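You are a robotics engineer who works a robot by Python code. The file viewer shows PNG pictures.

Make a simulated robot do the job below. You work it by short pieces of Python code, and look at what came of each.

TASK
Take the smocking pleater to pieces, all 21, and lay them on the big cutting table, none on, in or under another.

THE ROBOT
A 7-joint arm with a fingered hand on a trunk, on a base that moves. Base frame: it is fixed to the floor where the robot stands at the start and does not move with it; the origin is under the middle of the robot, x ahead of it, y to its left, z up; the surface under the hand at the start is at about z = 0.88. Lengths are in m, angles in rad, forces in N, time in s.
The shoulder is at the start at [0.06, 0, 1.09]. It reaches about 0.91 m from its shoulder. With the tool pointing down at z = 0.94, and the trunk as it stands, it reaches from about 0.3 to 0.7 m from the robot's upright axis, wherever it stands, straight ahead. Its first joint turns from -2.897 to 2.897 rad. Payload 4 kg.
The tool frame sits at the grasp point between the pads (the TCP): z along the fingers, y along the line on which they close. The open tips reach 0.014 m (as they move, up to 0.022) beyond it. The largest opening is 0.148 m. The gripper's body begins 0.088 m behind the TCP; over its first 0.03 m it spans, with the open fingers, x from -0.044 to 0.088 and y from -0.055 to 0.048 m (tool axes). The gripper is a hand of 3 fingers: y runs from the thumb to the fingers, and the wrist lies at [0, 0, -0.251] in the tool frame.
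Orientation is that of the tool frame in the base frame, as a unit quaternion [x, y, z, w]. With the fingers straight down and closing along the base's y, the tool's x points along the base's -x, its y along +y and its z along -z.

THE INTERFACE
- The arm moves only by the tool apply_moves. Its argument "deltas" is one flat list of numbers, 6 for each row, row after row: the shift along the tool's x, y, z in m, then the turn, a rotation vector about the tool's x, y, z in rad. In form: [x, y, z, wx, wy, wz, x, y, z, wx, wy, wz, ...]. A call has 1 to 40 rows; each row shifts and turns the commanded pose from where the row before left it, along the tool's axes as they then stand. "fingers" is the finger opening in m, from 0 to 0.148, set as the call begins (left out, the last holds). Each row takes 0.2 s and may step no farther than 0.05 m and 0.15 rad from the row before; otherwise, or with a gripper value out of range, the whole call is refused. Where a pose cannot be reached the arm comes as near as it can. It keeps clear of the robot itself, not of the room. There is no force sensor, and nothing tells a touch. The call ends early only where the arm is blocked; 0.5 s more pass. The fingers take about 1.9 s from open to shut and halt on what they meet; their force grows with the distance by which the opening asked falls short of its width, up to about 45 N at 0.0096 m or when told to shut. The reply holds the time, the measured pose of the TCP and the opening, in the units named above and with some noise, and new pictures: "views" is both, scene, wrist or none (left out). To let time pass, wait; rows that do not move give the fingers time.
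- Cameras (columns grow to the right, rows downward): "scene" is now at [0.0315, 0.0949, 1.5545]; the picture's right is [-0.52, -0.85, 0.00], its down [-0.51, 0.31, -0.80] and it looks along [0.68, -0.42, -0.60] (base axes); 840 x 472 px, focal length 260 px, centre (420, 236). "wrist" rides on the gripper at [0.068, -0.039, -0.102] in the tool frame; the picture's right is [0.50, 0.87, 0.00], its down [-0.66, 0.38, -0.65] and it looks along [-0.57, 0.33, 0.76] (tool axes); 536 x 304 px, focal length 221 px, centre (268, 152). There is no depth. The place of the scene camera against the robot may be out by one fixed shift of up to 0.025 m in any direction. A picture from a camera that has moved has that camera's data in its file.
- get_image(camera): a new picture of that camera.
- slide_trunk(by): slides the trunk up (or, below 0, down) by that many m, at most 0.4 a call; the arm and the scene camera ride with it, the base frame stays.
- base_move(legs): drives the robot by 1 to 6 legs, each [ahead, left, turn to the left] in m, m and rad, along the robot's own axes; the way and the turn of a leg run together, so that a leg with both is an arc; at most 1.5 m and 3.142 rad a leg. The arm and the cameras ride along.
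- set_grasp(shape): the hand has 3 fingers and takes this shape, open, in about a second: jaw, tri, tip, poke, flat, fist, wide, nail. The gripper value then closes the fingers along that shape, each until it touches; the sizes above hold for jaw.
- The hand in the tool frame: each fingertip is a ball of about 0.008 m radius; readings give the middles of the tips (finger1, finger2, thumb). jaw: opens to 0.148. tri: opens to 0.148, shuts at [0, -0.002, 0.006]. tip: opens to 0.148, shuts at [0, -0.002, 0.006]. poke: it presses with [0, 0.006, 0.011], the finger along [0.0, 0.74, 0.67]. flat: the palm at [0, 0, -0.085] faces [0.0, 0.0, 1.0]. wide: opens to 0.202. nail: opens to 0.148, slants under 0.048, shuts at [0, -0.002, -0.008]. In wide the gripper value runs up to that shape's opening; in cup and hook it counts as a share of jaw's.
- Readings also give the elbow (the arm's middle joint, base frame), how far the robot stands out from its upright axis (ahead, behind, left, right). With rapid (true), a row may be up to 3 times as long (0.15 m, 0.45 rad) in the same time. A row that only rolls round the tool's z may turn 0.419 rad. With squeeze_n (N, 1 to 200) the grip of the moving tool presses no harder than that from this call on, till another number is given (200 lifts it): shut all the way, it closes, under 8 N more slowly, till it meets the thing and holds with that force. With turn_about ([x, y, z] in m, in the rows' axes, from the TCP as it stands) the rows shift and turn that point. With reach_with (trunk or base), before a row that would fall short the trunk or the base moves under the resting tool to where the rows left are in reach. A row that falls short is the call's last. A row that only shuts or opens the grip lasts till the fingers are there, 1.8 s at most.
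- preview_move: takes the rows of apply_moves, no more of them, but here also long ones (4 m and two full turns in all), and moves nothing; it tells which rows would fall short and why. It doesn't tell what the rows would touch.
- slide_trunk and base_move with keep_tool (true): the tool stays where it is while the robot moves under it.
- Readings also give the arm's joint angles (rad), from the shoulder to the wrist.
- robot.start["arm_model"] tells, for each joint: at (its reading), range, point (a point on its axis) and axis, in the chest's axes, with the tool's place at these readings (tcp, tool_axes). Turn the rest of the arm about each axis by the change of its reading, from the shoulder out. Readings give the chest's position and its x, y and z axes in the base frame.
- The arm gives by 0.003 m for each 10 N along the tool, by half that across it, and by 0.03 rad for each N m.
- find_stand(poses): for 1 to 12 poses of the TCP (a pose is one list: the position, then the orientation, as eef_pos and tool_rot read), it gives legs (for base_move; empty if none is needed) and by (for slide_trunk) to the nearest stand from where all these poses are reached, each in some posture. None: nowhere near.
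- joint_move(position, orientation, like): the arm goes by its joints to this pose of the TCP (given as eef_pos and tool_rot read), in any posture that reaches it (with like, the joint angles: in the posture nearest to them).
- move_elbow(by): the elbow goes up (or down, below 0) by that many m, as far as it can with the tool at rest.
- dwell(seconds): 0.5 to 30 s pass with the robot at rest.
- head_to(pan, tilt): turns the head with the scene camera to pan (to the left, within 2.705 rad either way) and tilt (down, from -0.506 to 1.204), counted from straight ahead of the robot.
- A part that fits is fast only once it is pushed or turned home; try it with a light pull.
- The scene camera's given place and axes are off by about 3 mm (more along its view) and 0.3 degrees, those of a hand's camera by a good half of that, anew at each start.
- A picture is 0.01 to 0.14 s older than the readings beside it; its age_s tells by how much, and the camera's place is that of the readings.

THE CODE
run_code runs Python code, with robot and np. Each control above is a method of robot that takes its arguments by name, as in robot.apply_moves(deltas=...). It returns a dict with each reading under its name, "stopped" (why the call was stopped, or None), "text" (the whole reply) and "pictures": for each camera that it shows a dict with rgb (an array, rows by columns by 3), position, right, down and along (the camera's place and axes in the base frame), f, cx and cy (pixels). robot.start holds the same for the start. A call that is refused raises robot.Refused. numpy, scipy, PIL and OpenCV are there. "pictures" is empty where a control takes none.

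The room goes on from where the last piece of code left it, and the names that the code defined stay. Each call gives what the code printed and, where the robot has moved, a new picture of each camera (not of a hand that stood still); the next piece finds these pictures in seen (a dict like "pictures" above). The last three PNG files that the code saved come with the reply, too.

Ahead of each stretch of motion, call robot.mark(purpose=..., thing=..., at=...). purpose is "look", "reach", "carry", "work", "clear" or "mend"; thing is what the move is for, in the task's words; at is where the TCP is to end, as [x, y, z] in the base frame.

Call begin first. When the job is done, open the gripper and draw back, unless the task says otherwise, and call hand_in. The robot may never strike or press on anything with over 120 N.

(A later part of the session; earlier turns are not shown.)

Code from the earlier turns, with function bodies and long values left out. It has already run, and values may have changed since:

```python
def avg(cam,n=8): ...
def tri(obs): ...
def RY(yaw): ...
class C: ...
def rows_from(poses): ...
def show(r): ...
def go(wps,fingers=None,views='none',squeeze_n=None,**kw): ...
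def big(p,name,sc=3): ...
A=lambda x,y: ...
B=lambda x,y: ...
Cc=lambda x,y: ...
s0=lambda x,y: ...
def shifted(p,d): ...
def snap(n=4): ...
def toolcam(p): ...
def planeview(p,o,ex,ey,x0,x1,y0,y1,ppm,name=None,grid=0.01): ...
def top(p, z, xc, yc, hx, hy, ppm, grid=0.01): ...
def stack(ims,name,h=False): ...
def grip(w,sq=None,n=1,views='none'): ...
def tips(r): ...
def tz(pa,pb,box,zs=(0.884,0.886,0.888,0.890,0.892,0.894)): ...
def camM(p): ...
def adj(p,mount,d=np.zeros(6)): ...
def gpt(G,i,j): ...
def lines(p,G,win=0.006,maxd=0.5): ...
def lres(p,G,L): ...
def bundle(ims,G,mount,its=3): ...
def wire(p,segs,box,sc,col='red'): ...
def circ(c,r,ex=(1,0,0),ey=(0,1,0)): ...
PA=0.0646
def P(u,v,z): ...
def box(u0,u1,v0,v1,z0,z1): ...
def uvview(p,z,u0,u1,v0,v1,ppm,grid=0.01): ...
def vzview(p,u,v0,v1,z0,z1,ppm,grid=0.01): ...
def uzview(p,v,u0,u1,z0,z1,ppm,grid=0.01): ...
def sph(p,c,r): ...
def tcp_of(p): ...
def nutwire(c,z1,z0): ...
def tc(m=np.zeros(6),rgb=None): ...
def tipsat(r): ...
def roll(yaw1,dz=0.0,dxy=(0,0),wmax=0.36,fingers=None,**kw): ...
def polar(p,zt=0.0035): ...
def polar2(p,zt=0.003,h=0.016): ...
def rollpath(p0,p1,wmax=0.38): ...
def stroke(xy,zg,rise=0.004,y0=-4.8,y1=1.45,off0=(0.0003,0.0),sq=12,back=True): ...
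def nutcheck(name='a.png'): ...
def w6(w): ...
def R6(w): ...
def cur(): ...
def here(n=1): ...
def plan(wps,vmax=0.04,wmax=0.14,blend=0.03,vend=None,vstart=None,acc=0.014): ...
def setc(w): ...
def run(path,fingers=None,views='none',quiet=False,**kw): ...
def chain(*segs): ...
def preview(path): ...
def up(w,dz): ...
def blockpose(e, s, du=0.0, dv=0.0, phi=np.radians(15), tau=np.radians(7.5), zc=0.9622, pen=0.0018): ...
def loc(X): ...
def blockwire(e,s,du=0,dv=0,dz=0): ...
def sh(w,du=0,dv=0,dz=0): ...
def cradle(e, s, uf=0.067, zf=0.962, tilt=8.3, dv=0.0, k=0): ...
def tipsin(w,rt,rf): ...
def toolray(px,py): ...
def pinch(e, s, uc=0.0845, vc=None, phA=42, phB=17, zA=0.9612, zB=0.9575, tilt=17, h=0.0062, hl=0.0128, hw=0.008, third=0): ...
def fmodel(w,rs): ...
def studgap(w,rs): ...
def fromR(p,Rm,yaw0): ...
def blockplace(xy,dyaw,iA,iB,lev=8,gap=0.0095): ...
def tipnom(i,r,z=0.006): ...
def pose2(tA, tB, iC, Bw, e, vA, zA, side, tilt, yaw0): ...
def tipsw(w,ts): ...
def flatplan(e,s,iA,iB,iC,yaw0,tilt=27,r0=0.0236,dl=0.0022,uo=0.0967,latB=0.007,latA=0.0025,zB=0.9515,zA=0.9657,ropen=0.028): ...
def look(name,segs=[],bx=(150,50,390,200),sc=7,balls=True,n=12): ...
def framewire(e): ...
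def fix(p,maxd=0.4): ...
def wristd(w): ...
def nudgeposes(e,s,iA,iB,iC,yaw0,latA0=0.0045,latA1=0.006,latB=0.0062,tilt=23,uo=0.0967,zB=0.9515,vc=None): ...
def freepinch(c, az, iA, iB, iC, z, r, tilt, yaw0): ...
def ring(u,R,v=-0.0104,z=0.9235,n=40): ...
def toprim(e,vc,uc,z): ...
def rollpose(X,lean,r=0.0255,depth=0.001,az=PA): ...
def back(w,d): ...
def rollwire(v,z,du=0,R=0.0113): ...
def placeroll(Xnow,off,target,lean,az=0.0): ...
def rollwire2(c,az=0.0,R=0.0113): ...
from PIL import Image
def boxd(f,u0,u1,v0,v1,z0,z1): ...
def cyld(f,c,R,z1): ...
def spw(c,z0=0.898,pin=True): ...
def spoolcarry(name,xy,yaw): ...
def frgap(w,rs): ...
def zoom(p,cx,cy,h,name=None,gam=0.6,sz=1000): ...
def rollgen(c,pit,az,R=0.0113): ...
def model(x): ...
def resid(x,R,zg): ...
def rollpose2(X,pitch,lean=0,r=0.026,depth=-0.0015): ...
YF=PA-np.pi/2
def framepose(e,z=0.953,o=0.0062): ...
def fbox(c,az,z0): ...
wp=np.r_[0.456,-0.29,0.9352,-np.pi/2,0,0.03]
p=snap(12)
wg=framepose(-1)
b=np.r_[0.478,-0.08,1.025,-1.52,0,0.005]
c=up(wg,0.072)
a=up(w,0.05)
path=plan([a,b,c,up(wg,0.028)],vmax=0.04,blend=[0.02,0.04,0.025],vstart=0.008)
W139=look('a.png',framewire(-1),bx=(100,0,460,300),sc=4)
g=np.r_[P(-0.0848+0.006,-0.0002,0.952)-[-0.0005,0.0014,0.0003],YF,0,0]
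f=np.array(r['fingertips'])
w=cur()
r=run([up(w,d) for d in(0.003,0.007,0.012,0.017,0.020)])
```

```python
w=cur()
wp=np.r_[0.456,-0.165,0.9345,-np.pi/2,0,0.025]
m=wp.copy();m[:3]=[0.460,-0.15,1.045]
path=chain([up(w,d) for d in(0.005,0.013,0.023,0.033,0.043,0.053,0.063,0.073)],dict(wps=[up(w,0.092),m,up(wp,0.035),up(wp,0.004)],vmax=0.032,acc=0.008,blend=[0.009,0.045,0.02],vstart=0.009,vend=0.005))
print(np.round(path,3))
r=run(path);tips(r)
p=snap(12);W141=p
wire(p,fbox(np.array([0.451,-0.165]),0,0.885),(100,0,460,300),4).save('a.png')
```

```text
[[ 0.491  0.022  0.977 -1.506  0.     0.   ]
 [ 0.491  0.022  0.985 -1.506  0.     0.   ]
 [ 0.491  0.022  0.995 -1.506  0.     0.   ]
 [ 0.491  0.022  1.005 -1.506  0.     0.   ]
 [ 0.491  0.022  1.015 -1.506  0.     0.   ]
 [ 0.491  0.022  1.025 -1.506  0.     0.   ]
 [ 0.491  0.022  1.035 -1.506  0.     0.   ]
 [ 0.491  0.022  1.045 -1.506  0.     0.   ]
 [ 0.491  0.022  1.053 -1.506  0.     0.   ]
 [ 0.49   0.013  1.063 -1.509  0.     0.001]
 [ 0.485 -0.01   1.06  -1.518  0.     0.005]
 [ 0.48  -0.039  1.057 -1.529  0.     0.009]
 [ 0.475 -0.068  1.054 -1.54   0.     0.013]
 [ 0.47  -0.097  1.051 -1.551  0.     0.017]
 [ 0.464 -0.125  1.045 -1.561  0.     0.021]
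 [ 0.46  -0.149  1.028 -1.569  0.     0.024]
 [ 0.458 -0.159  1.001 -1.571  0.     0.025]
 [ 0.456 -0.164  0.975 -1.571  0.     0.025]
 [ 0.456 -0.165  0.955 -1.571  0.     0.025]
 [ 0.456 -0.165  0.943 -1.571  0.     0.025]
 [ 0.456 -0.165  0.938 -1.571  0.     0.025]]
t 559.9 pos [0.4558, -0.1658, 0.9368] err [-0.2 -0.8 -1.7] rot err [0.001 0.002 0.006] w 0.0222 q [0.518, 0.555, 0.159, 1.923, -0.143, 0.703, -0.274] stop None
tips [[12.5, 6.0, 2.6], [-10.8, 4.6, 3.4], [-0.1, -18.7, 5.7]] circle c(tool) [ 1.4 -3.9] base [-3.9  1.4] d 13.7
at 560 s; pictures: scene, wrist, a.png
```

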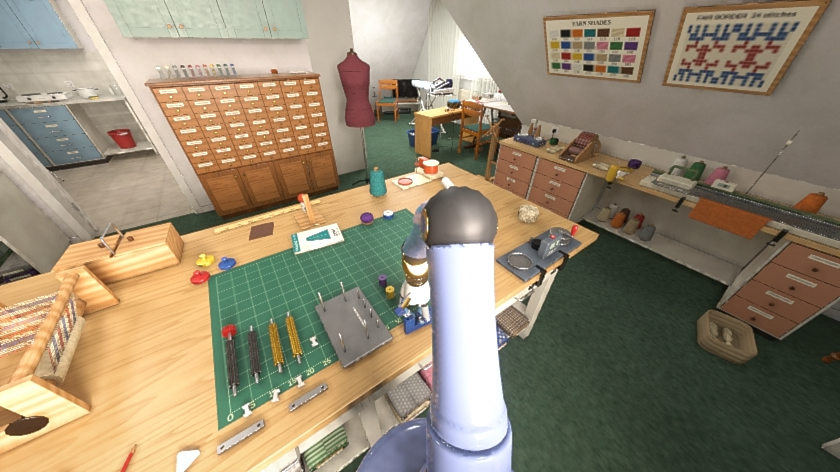

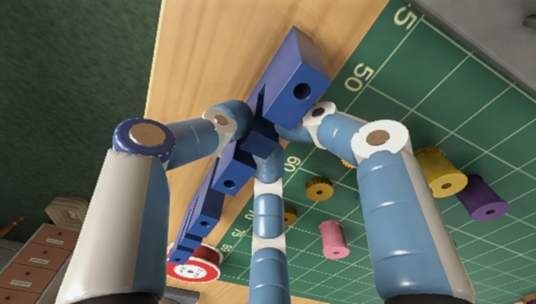

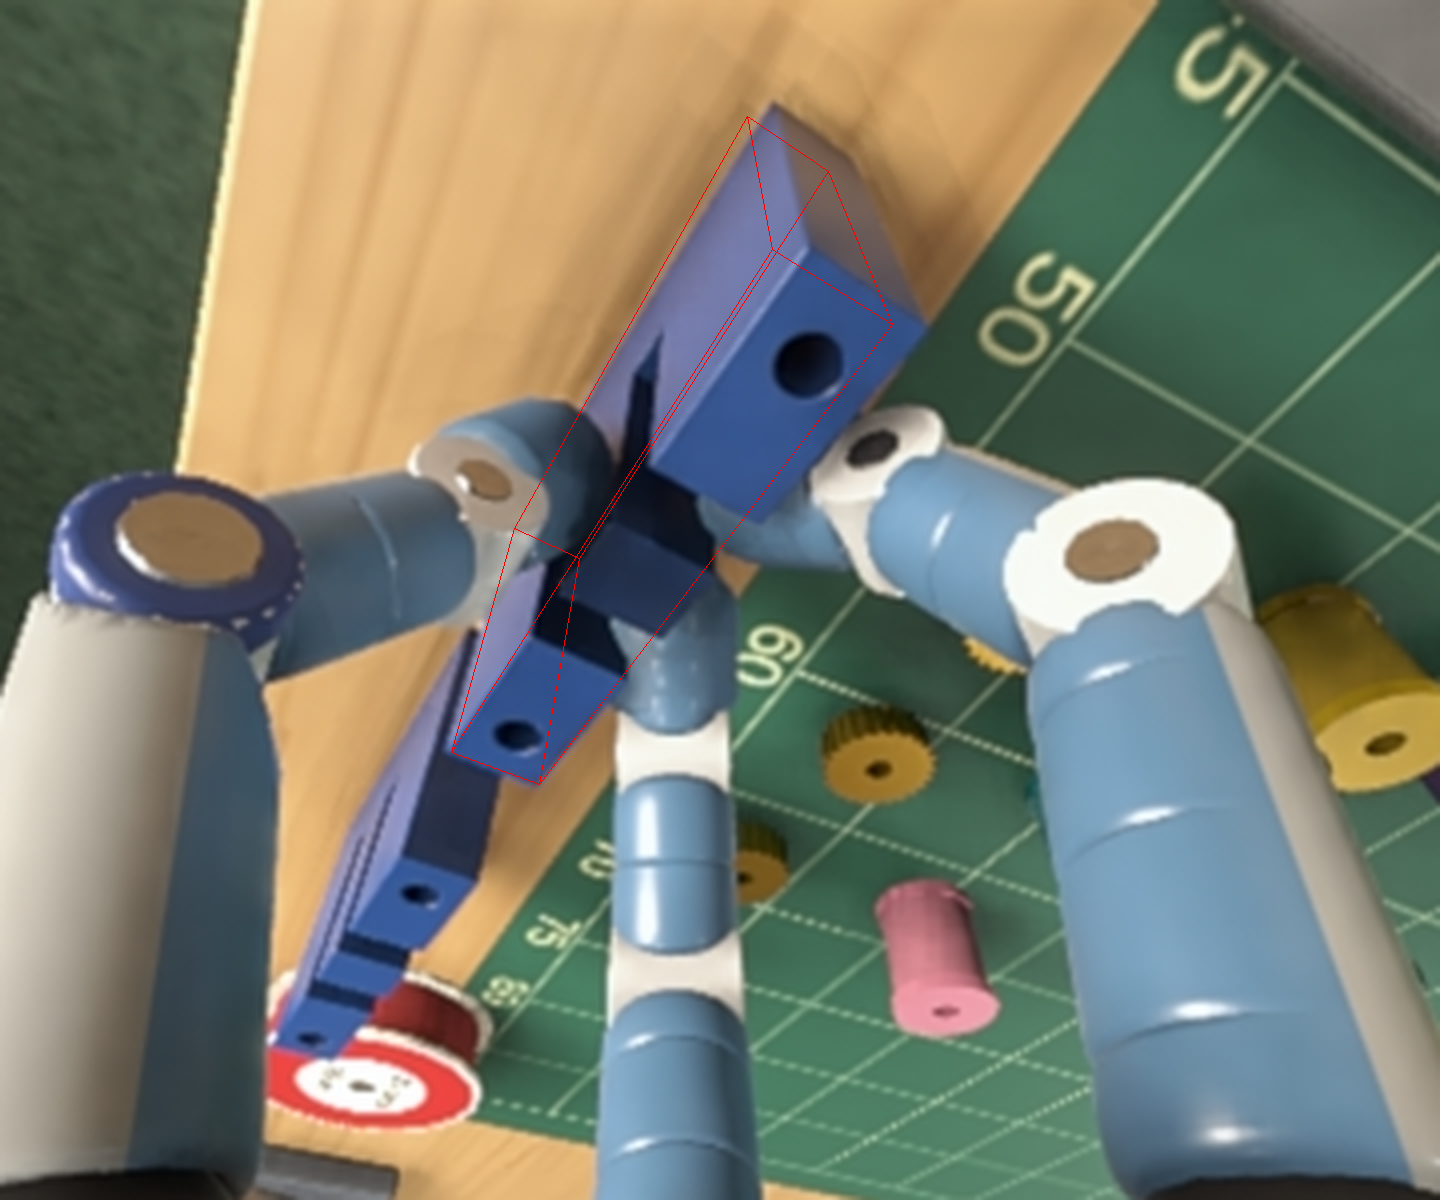

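```python
r=run([up(wp,0.0015),up(wp,-0.0005)]);tips(r)
robot.mark(purpose='clear',thing='near end frame',at=list(wp[:3]+[0,0,0.05]))
r=run(here(2),fingers=0.046);tips(r)
p=snap(12);W142=p
wire(p,fbox(np.array([0.452,-0.165]),0,0.881),(100,0,460,300),4).save('a.png')
```

```text
t 560.8 pos [0.4558, -0.1649, 0.9331] err [-0.2  0.1 -0.9] rot err [0.001 0.002 0.006] w 0.0223 q [0.517, 0.56, 0.157, 1.927, -0.145, 0.691, -0.271] stop None
tips [[12.5, 6.0, 2.6], [-10.8, 4.6, 3.4], [-0.1, -18.7, 5.7]] circle c(tool) [ 1.4 -3.9] base [-3.9  1.4] d 13.7
t 562.1 pos [0.4558, -0.1648, 0.9329] err [-0.2  0.2 -1.1] rot err [0.001 0.002 0.006] w 0.0475 q [0.518, 0.56, 0.157, 1.927, -0.145, 0.693, -0.272] stop None
tips [[26.3, 15.3, 5.9], [-27.6, 16.1, 5.8], [0.3, -32.0, 6.1]] circle c(tool) [-0.9 -0.5] base [-0.5 -0.9] d 46.9
at 562 s; pictures: scene, wrist, a.png
```

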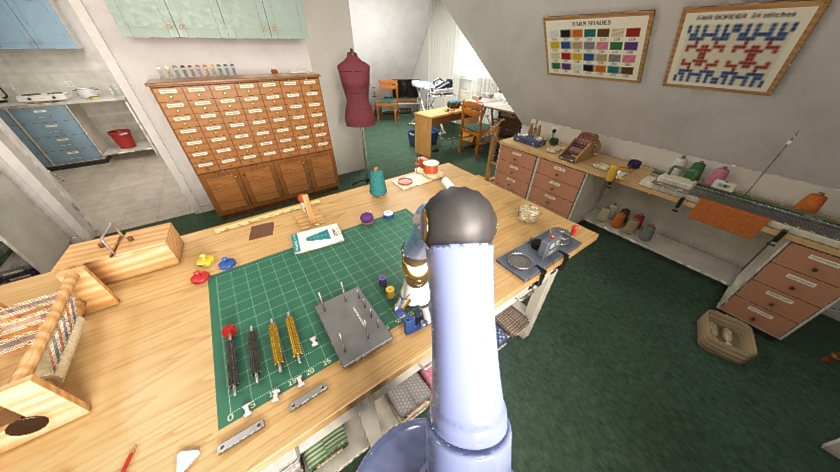

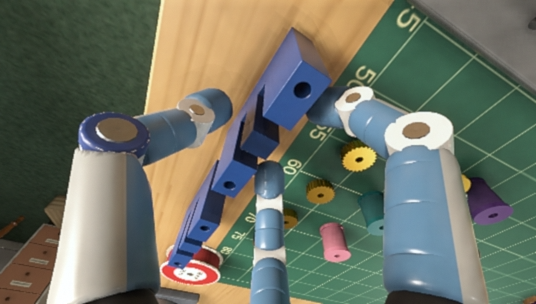

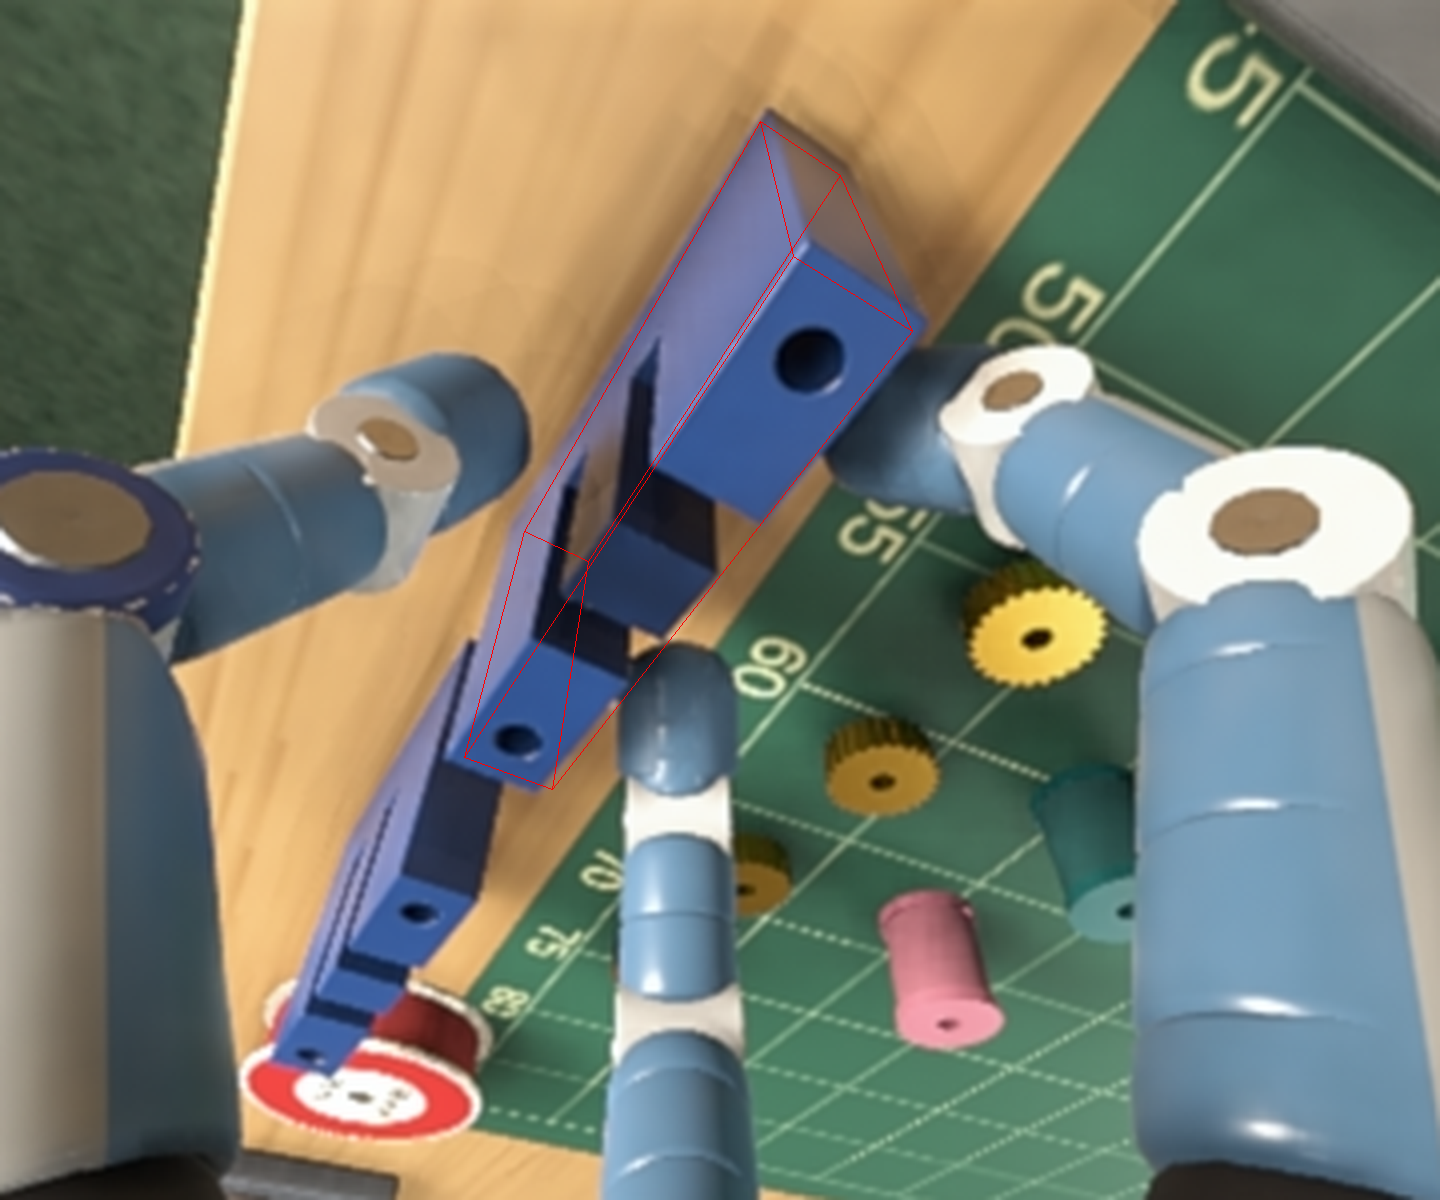

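```python
w=cur();a=up(w,0.06);a[0]+=0.003
e=np.r_[0.34,-0.38,1.12,-1.75,0,0]
robot.mark(purpose='clear',thing='near end frame',at=list(e[:3]))
path=plan([a,e],vmax=0.042,blend=[0.03],vstart=0.008)
print(np.round(path,3));preview(path)
r=run(path)
s=avg('scene',16);Sfin=s
im=Image.fromarray(np.clip(s['rgb'],0,255).astype(np.uint8))
im.crop((170,240,520,472)).resize((1575,1044),Image.LANCZOS).save('a.png')
planeview(s,[0,0,0.885],np.array([0,-1,0]),np.array([1,0,0]),-0.50,0.55,0.33,0.82,1500,'b.png',0.05)
```

```text
[[ 0.456 -0.165  0.942 -1.571  0.     0.025]
 [ 0.457 -0.165  0.962 -1.571  0.     0.025]
 [ 0.454 -0.174  0.995 -1.578  0.     0.024]
 [ 0.438 -0.203  1.016 -1.602  0.     0.021]
 [ 0.421 -0.234  1.034 -1.628  0.     0.017]
 [ 0.404 -0.265  1.053 -1.654  0.     0.013]
 [ 0.386 -0.296  1.071 -1.68   0.     0.01 ]
 [ 0.369 -0.327  1.089 -1.706  0.     0.006]
 [ 0.354 -0.355  1.105 -1.729  0.     0.003]
 [ 0.344 -0.373  1.116 -1.744  0.     0.001]
 [ 0.34  -0.38   1.12  -1.75   0.     0.   ]]
every row is in reach
fingertips at the last pose, as now bent (base frame): [[0.359, -0.356, 1.114], [0.351, -0.409, 1.114], [0.308, -0.374, 1.114]]
t 564.8 pos [0.3412, -0.3795, 1.1191] err [ 1.2  0.5 -0.9] rot err [-0.006 -0.002  0.001] w 0.0471 q [0.949, 0.37, 0.019, 1.564, -0.009, 1.203, -0.75] stop None
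at 565 s; pictures: scene, wrist, a.png, b.png
```

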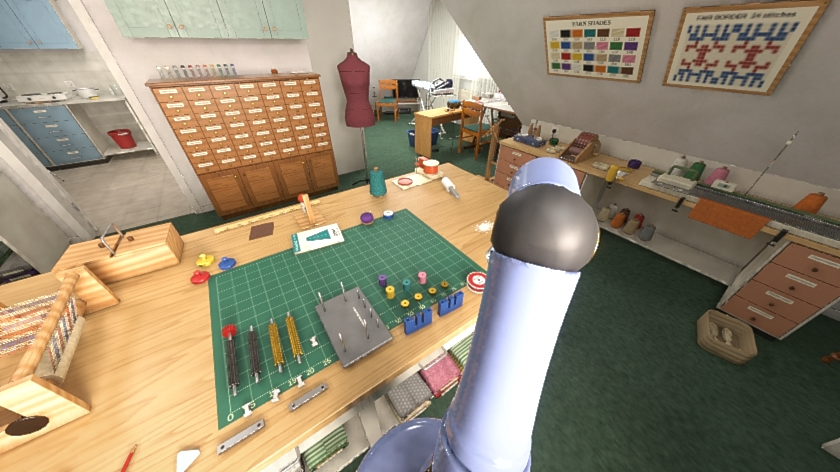

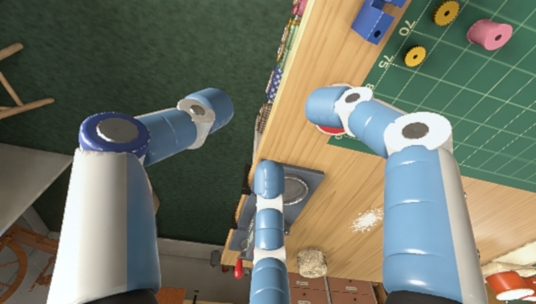

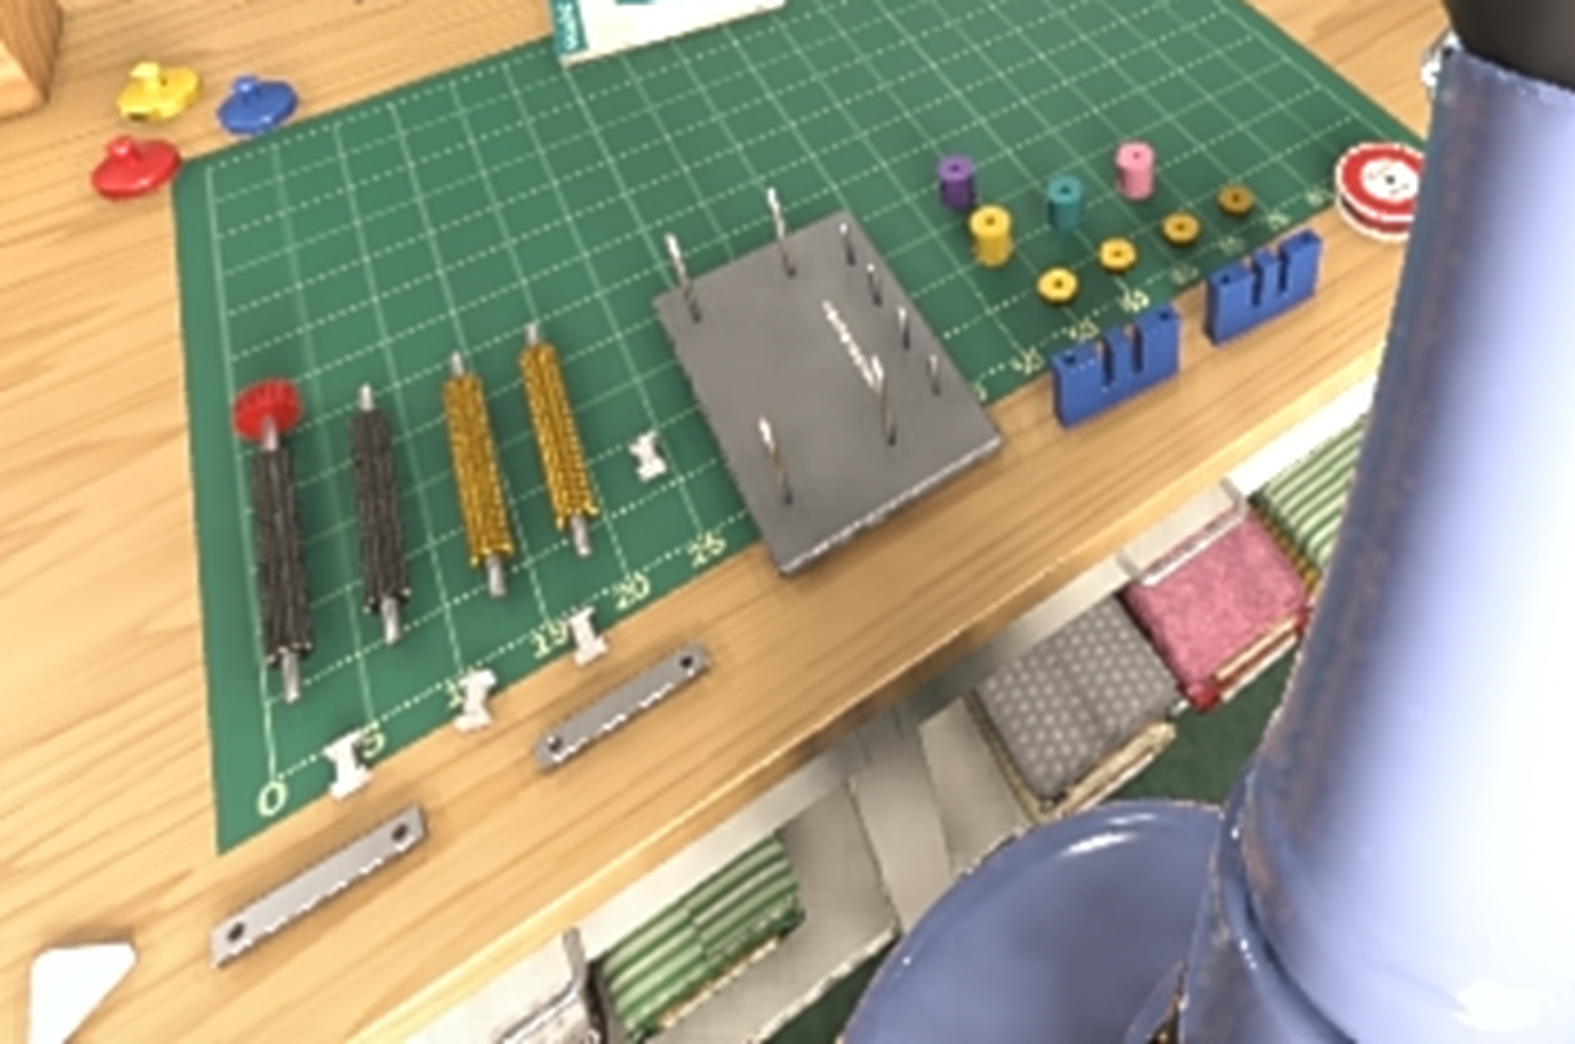

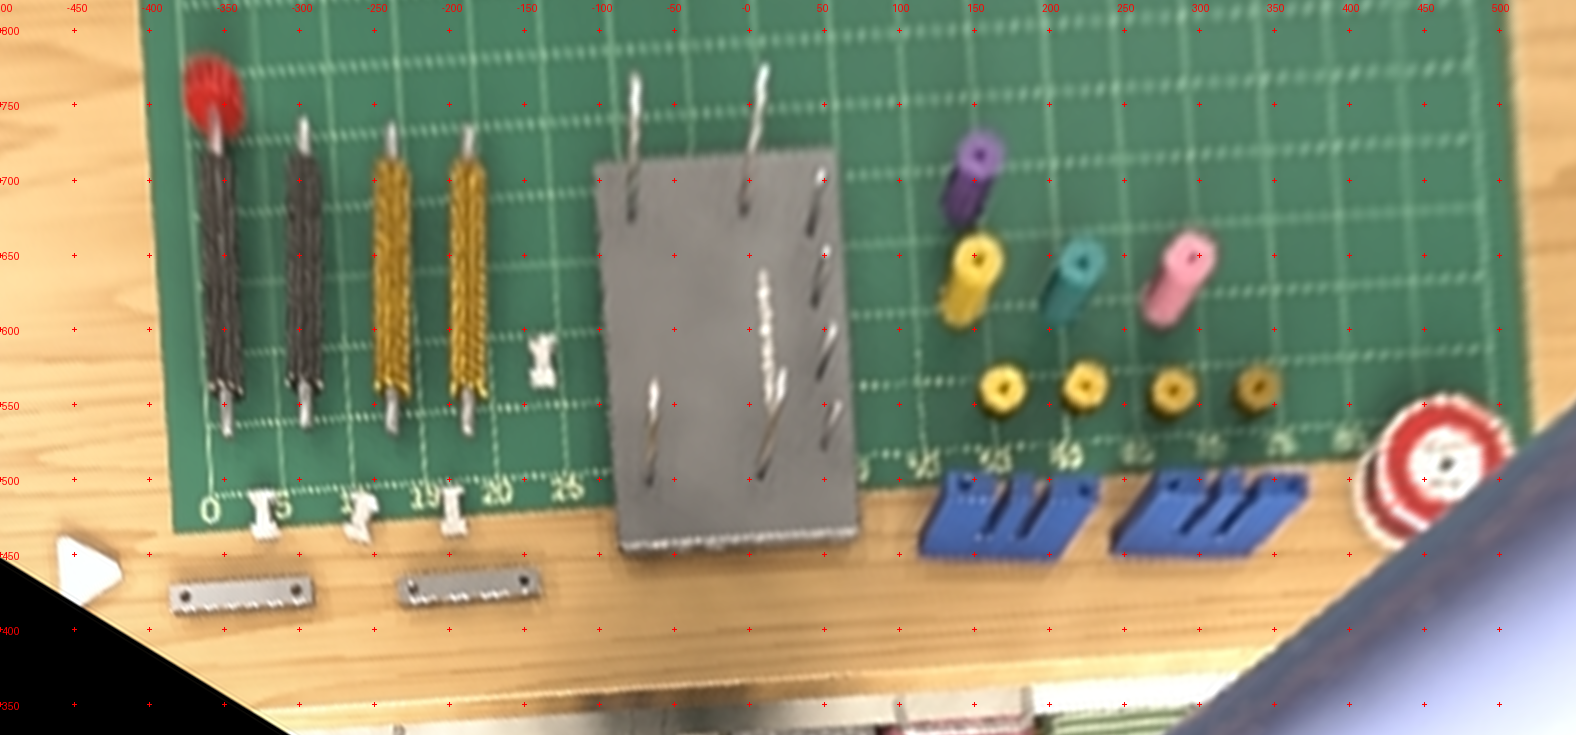

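```python
robot.dwell(seconds=4)
s2=avg('scene',16)
d=np.abs(s2['rgb'].astype(float)-Sfin['rgb'].astype(float)).max(2)[240:472,170:490]
print('max change',d.max().round(1),'pixels >25:',(d>25).sum())
s0=robot.start['pictures']['scene']
A=planeview(s0,[0,0,0.885],np.array([0,-1,0]),np.array([1,0,0]),-0.75,1.0,0.33,1.3,800,None,0.1)
B=planeview(s2,[0,0,0.885],np.array([0,-1,0]),np.array([1,0,0]),-0.75,1.0,0.33,1.3,800,None,0.1)
M=Image.new('RGB',(A.width,2*A.height));M.paste(A,(0,0));M.paste(B,(0,A.height));M.save('a.png')
```

```text
max change 101.0 pixels >25: 187
at 569 s; pictures: scene, wrist, a.png
```

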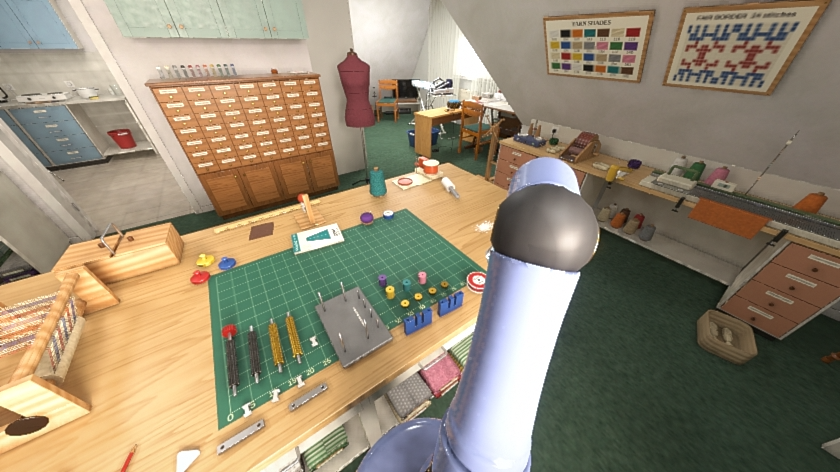

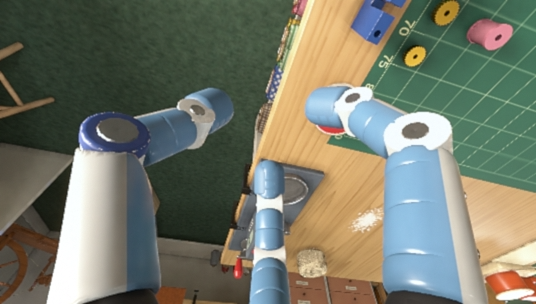

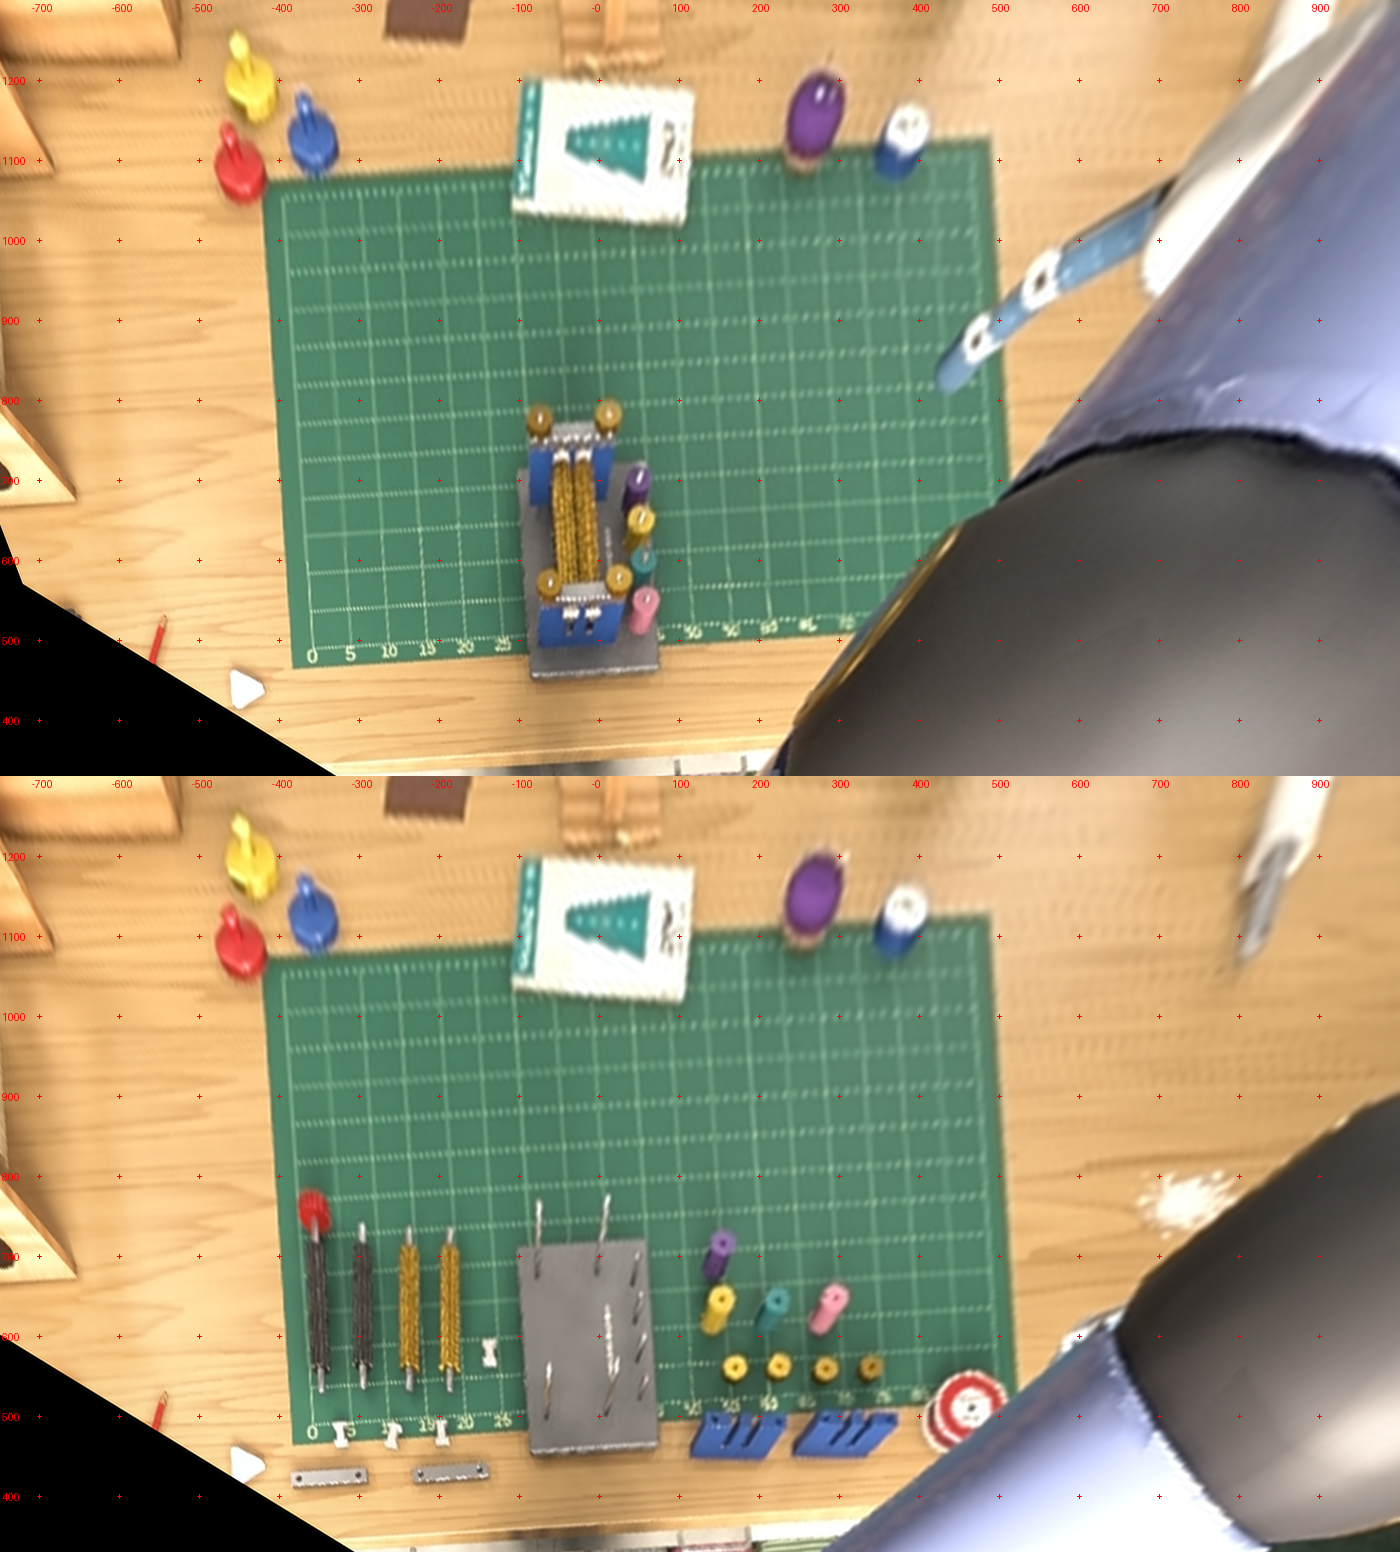

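```python
a=np.clip(s2['rgb'],0,255).astype(np.uint8)[240:472,170:490].copy();a[d>25]=[255,0,255]
Image.fromarray(a).resize((1280,928),Image.NEAREST).save('a.png')
```

```text
at 569 s; pictures: a.png
```

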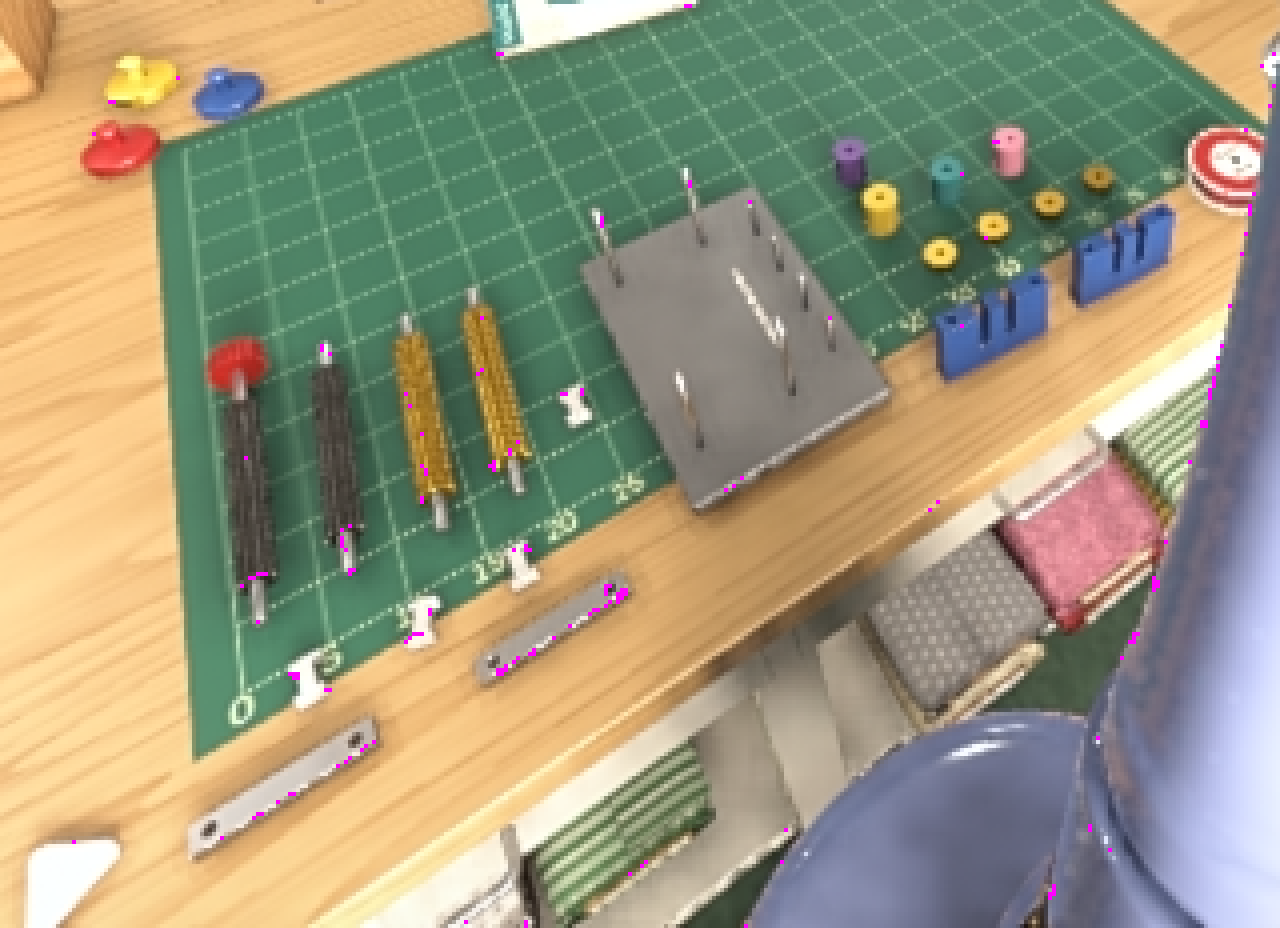

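Request:
hand_in()

```text
Handed in.
```

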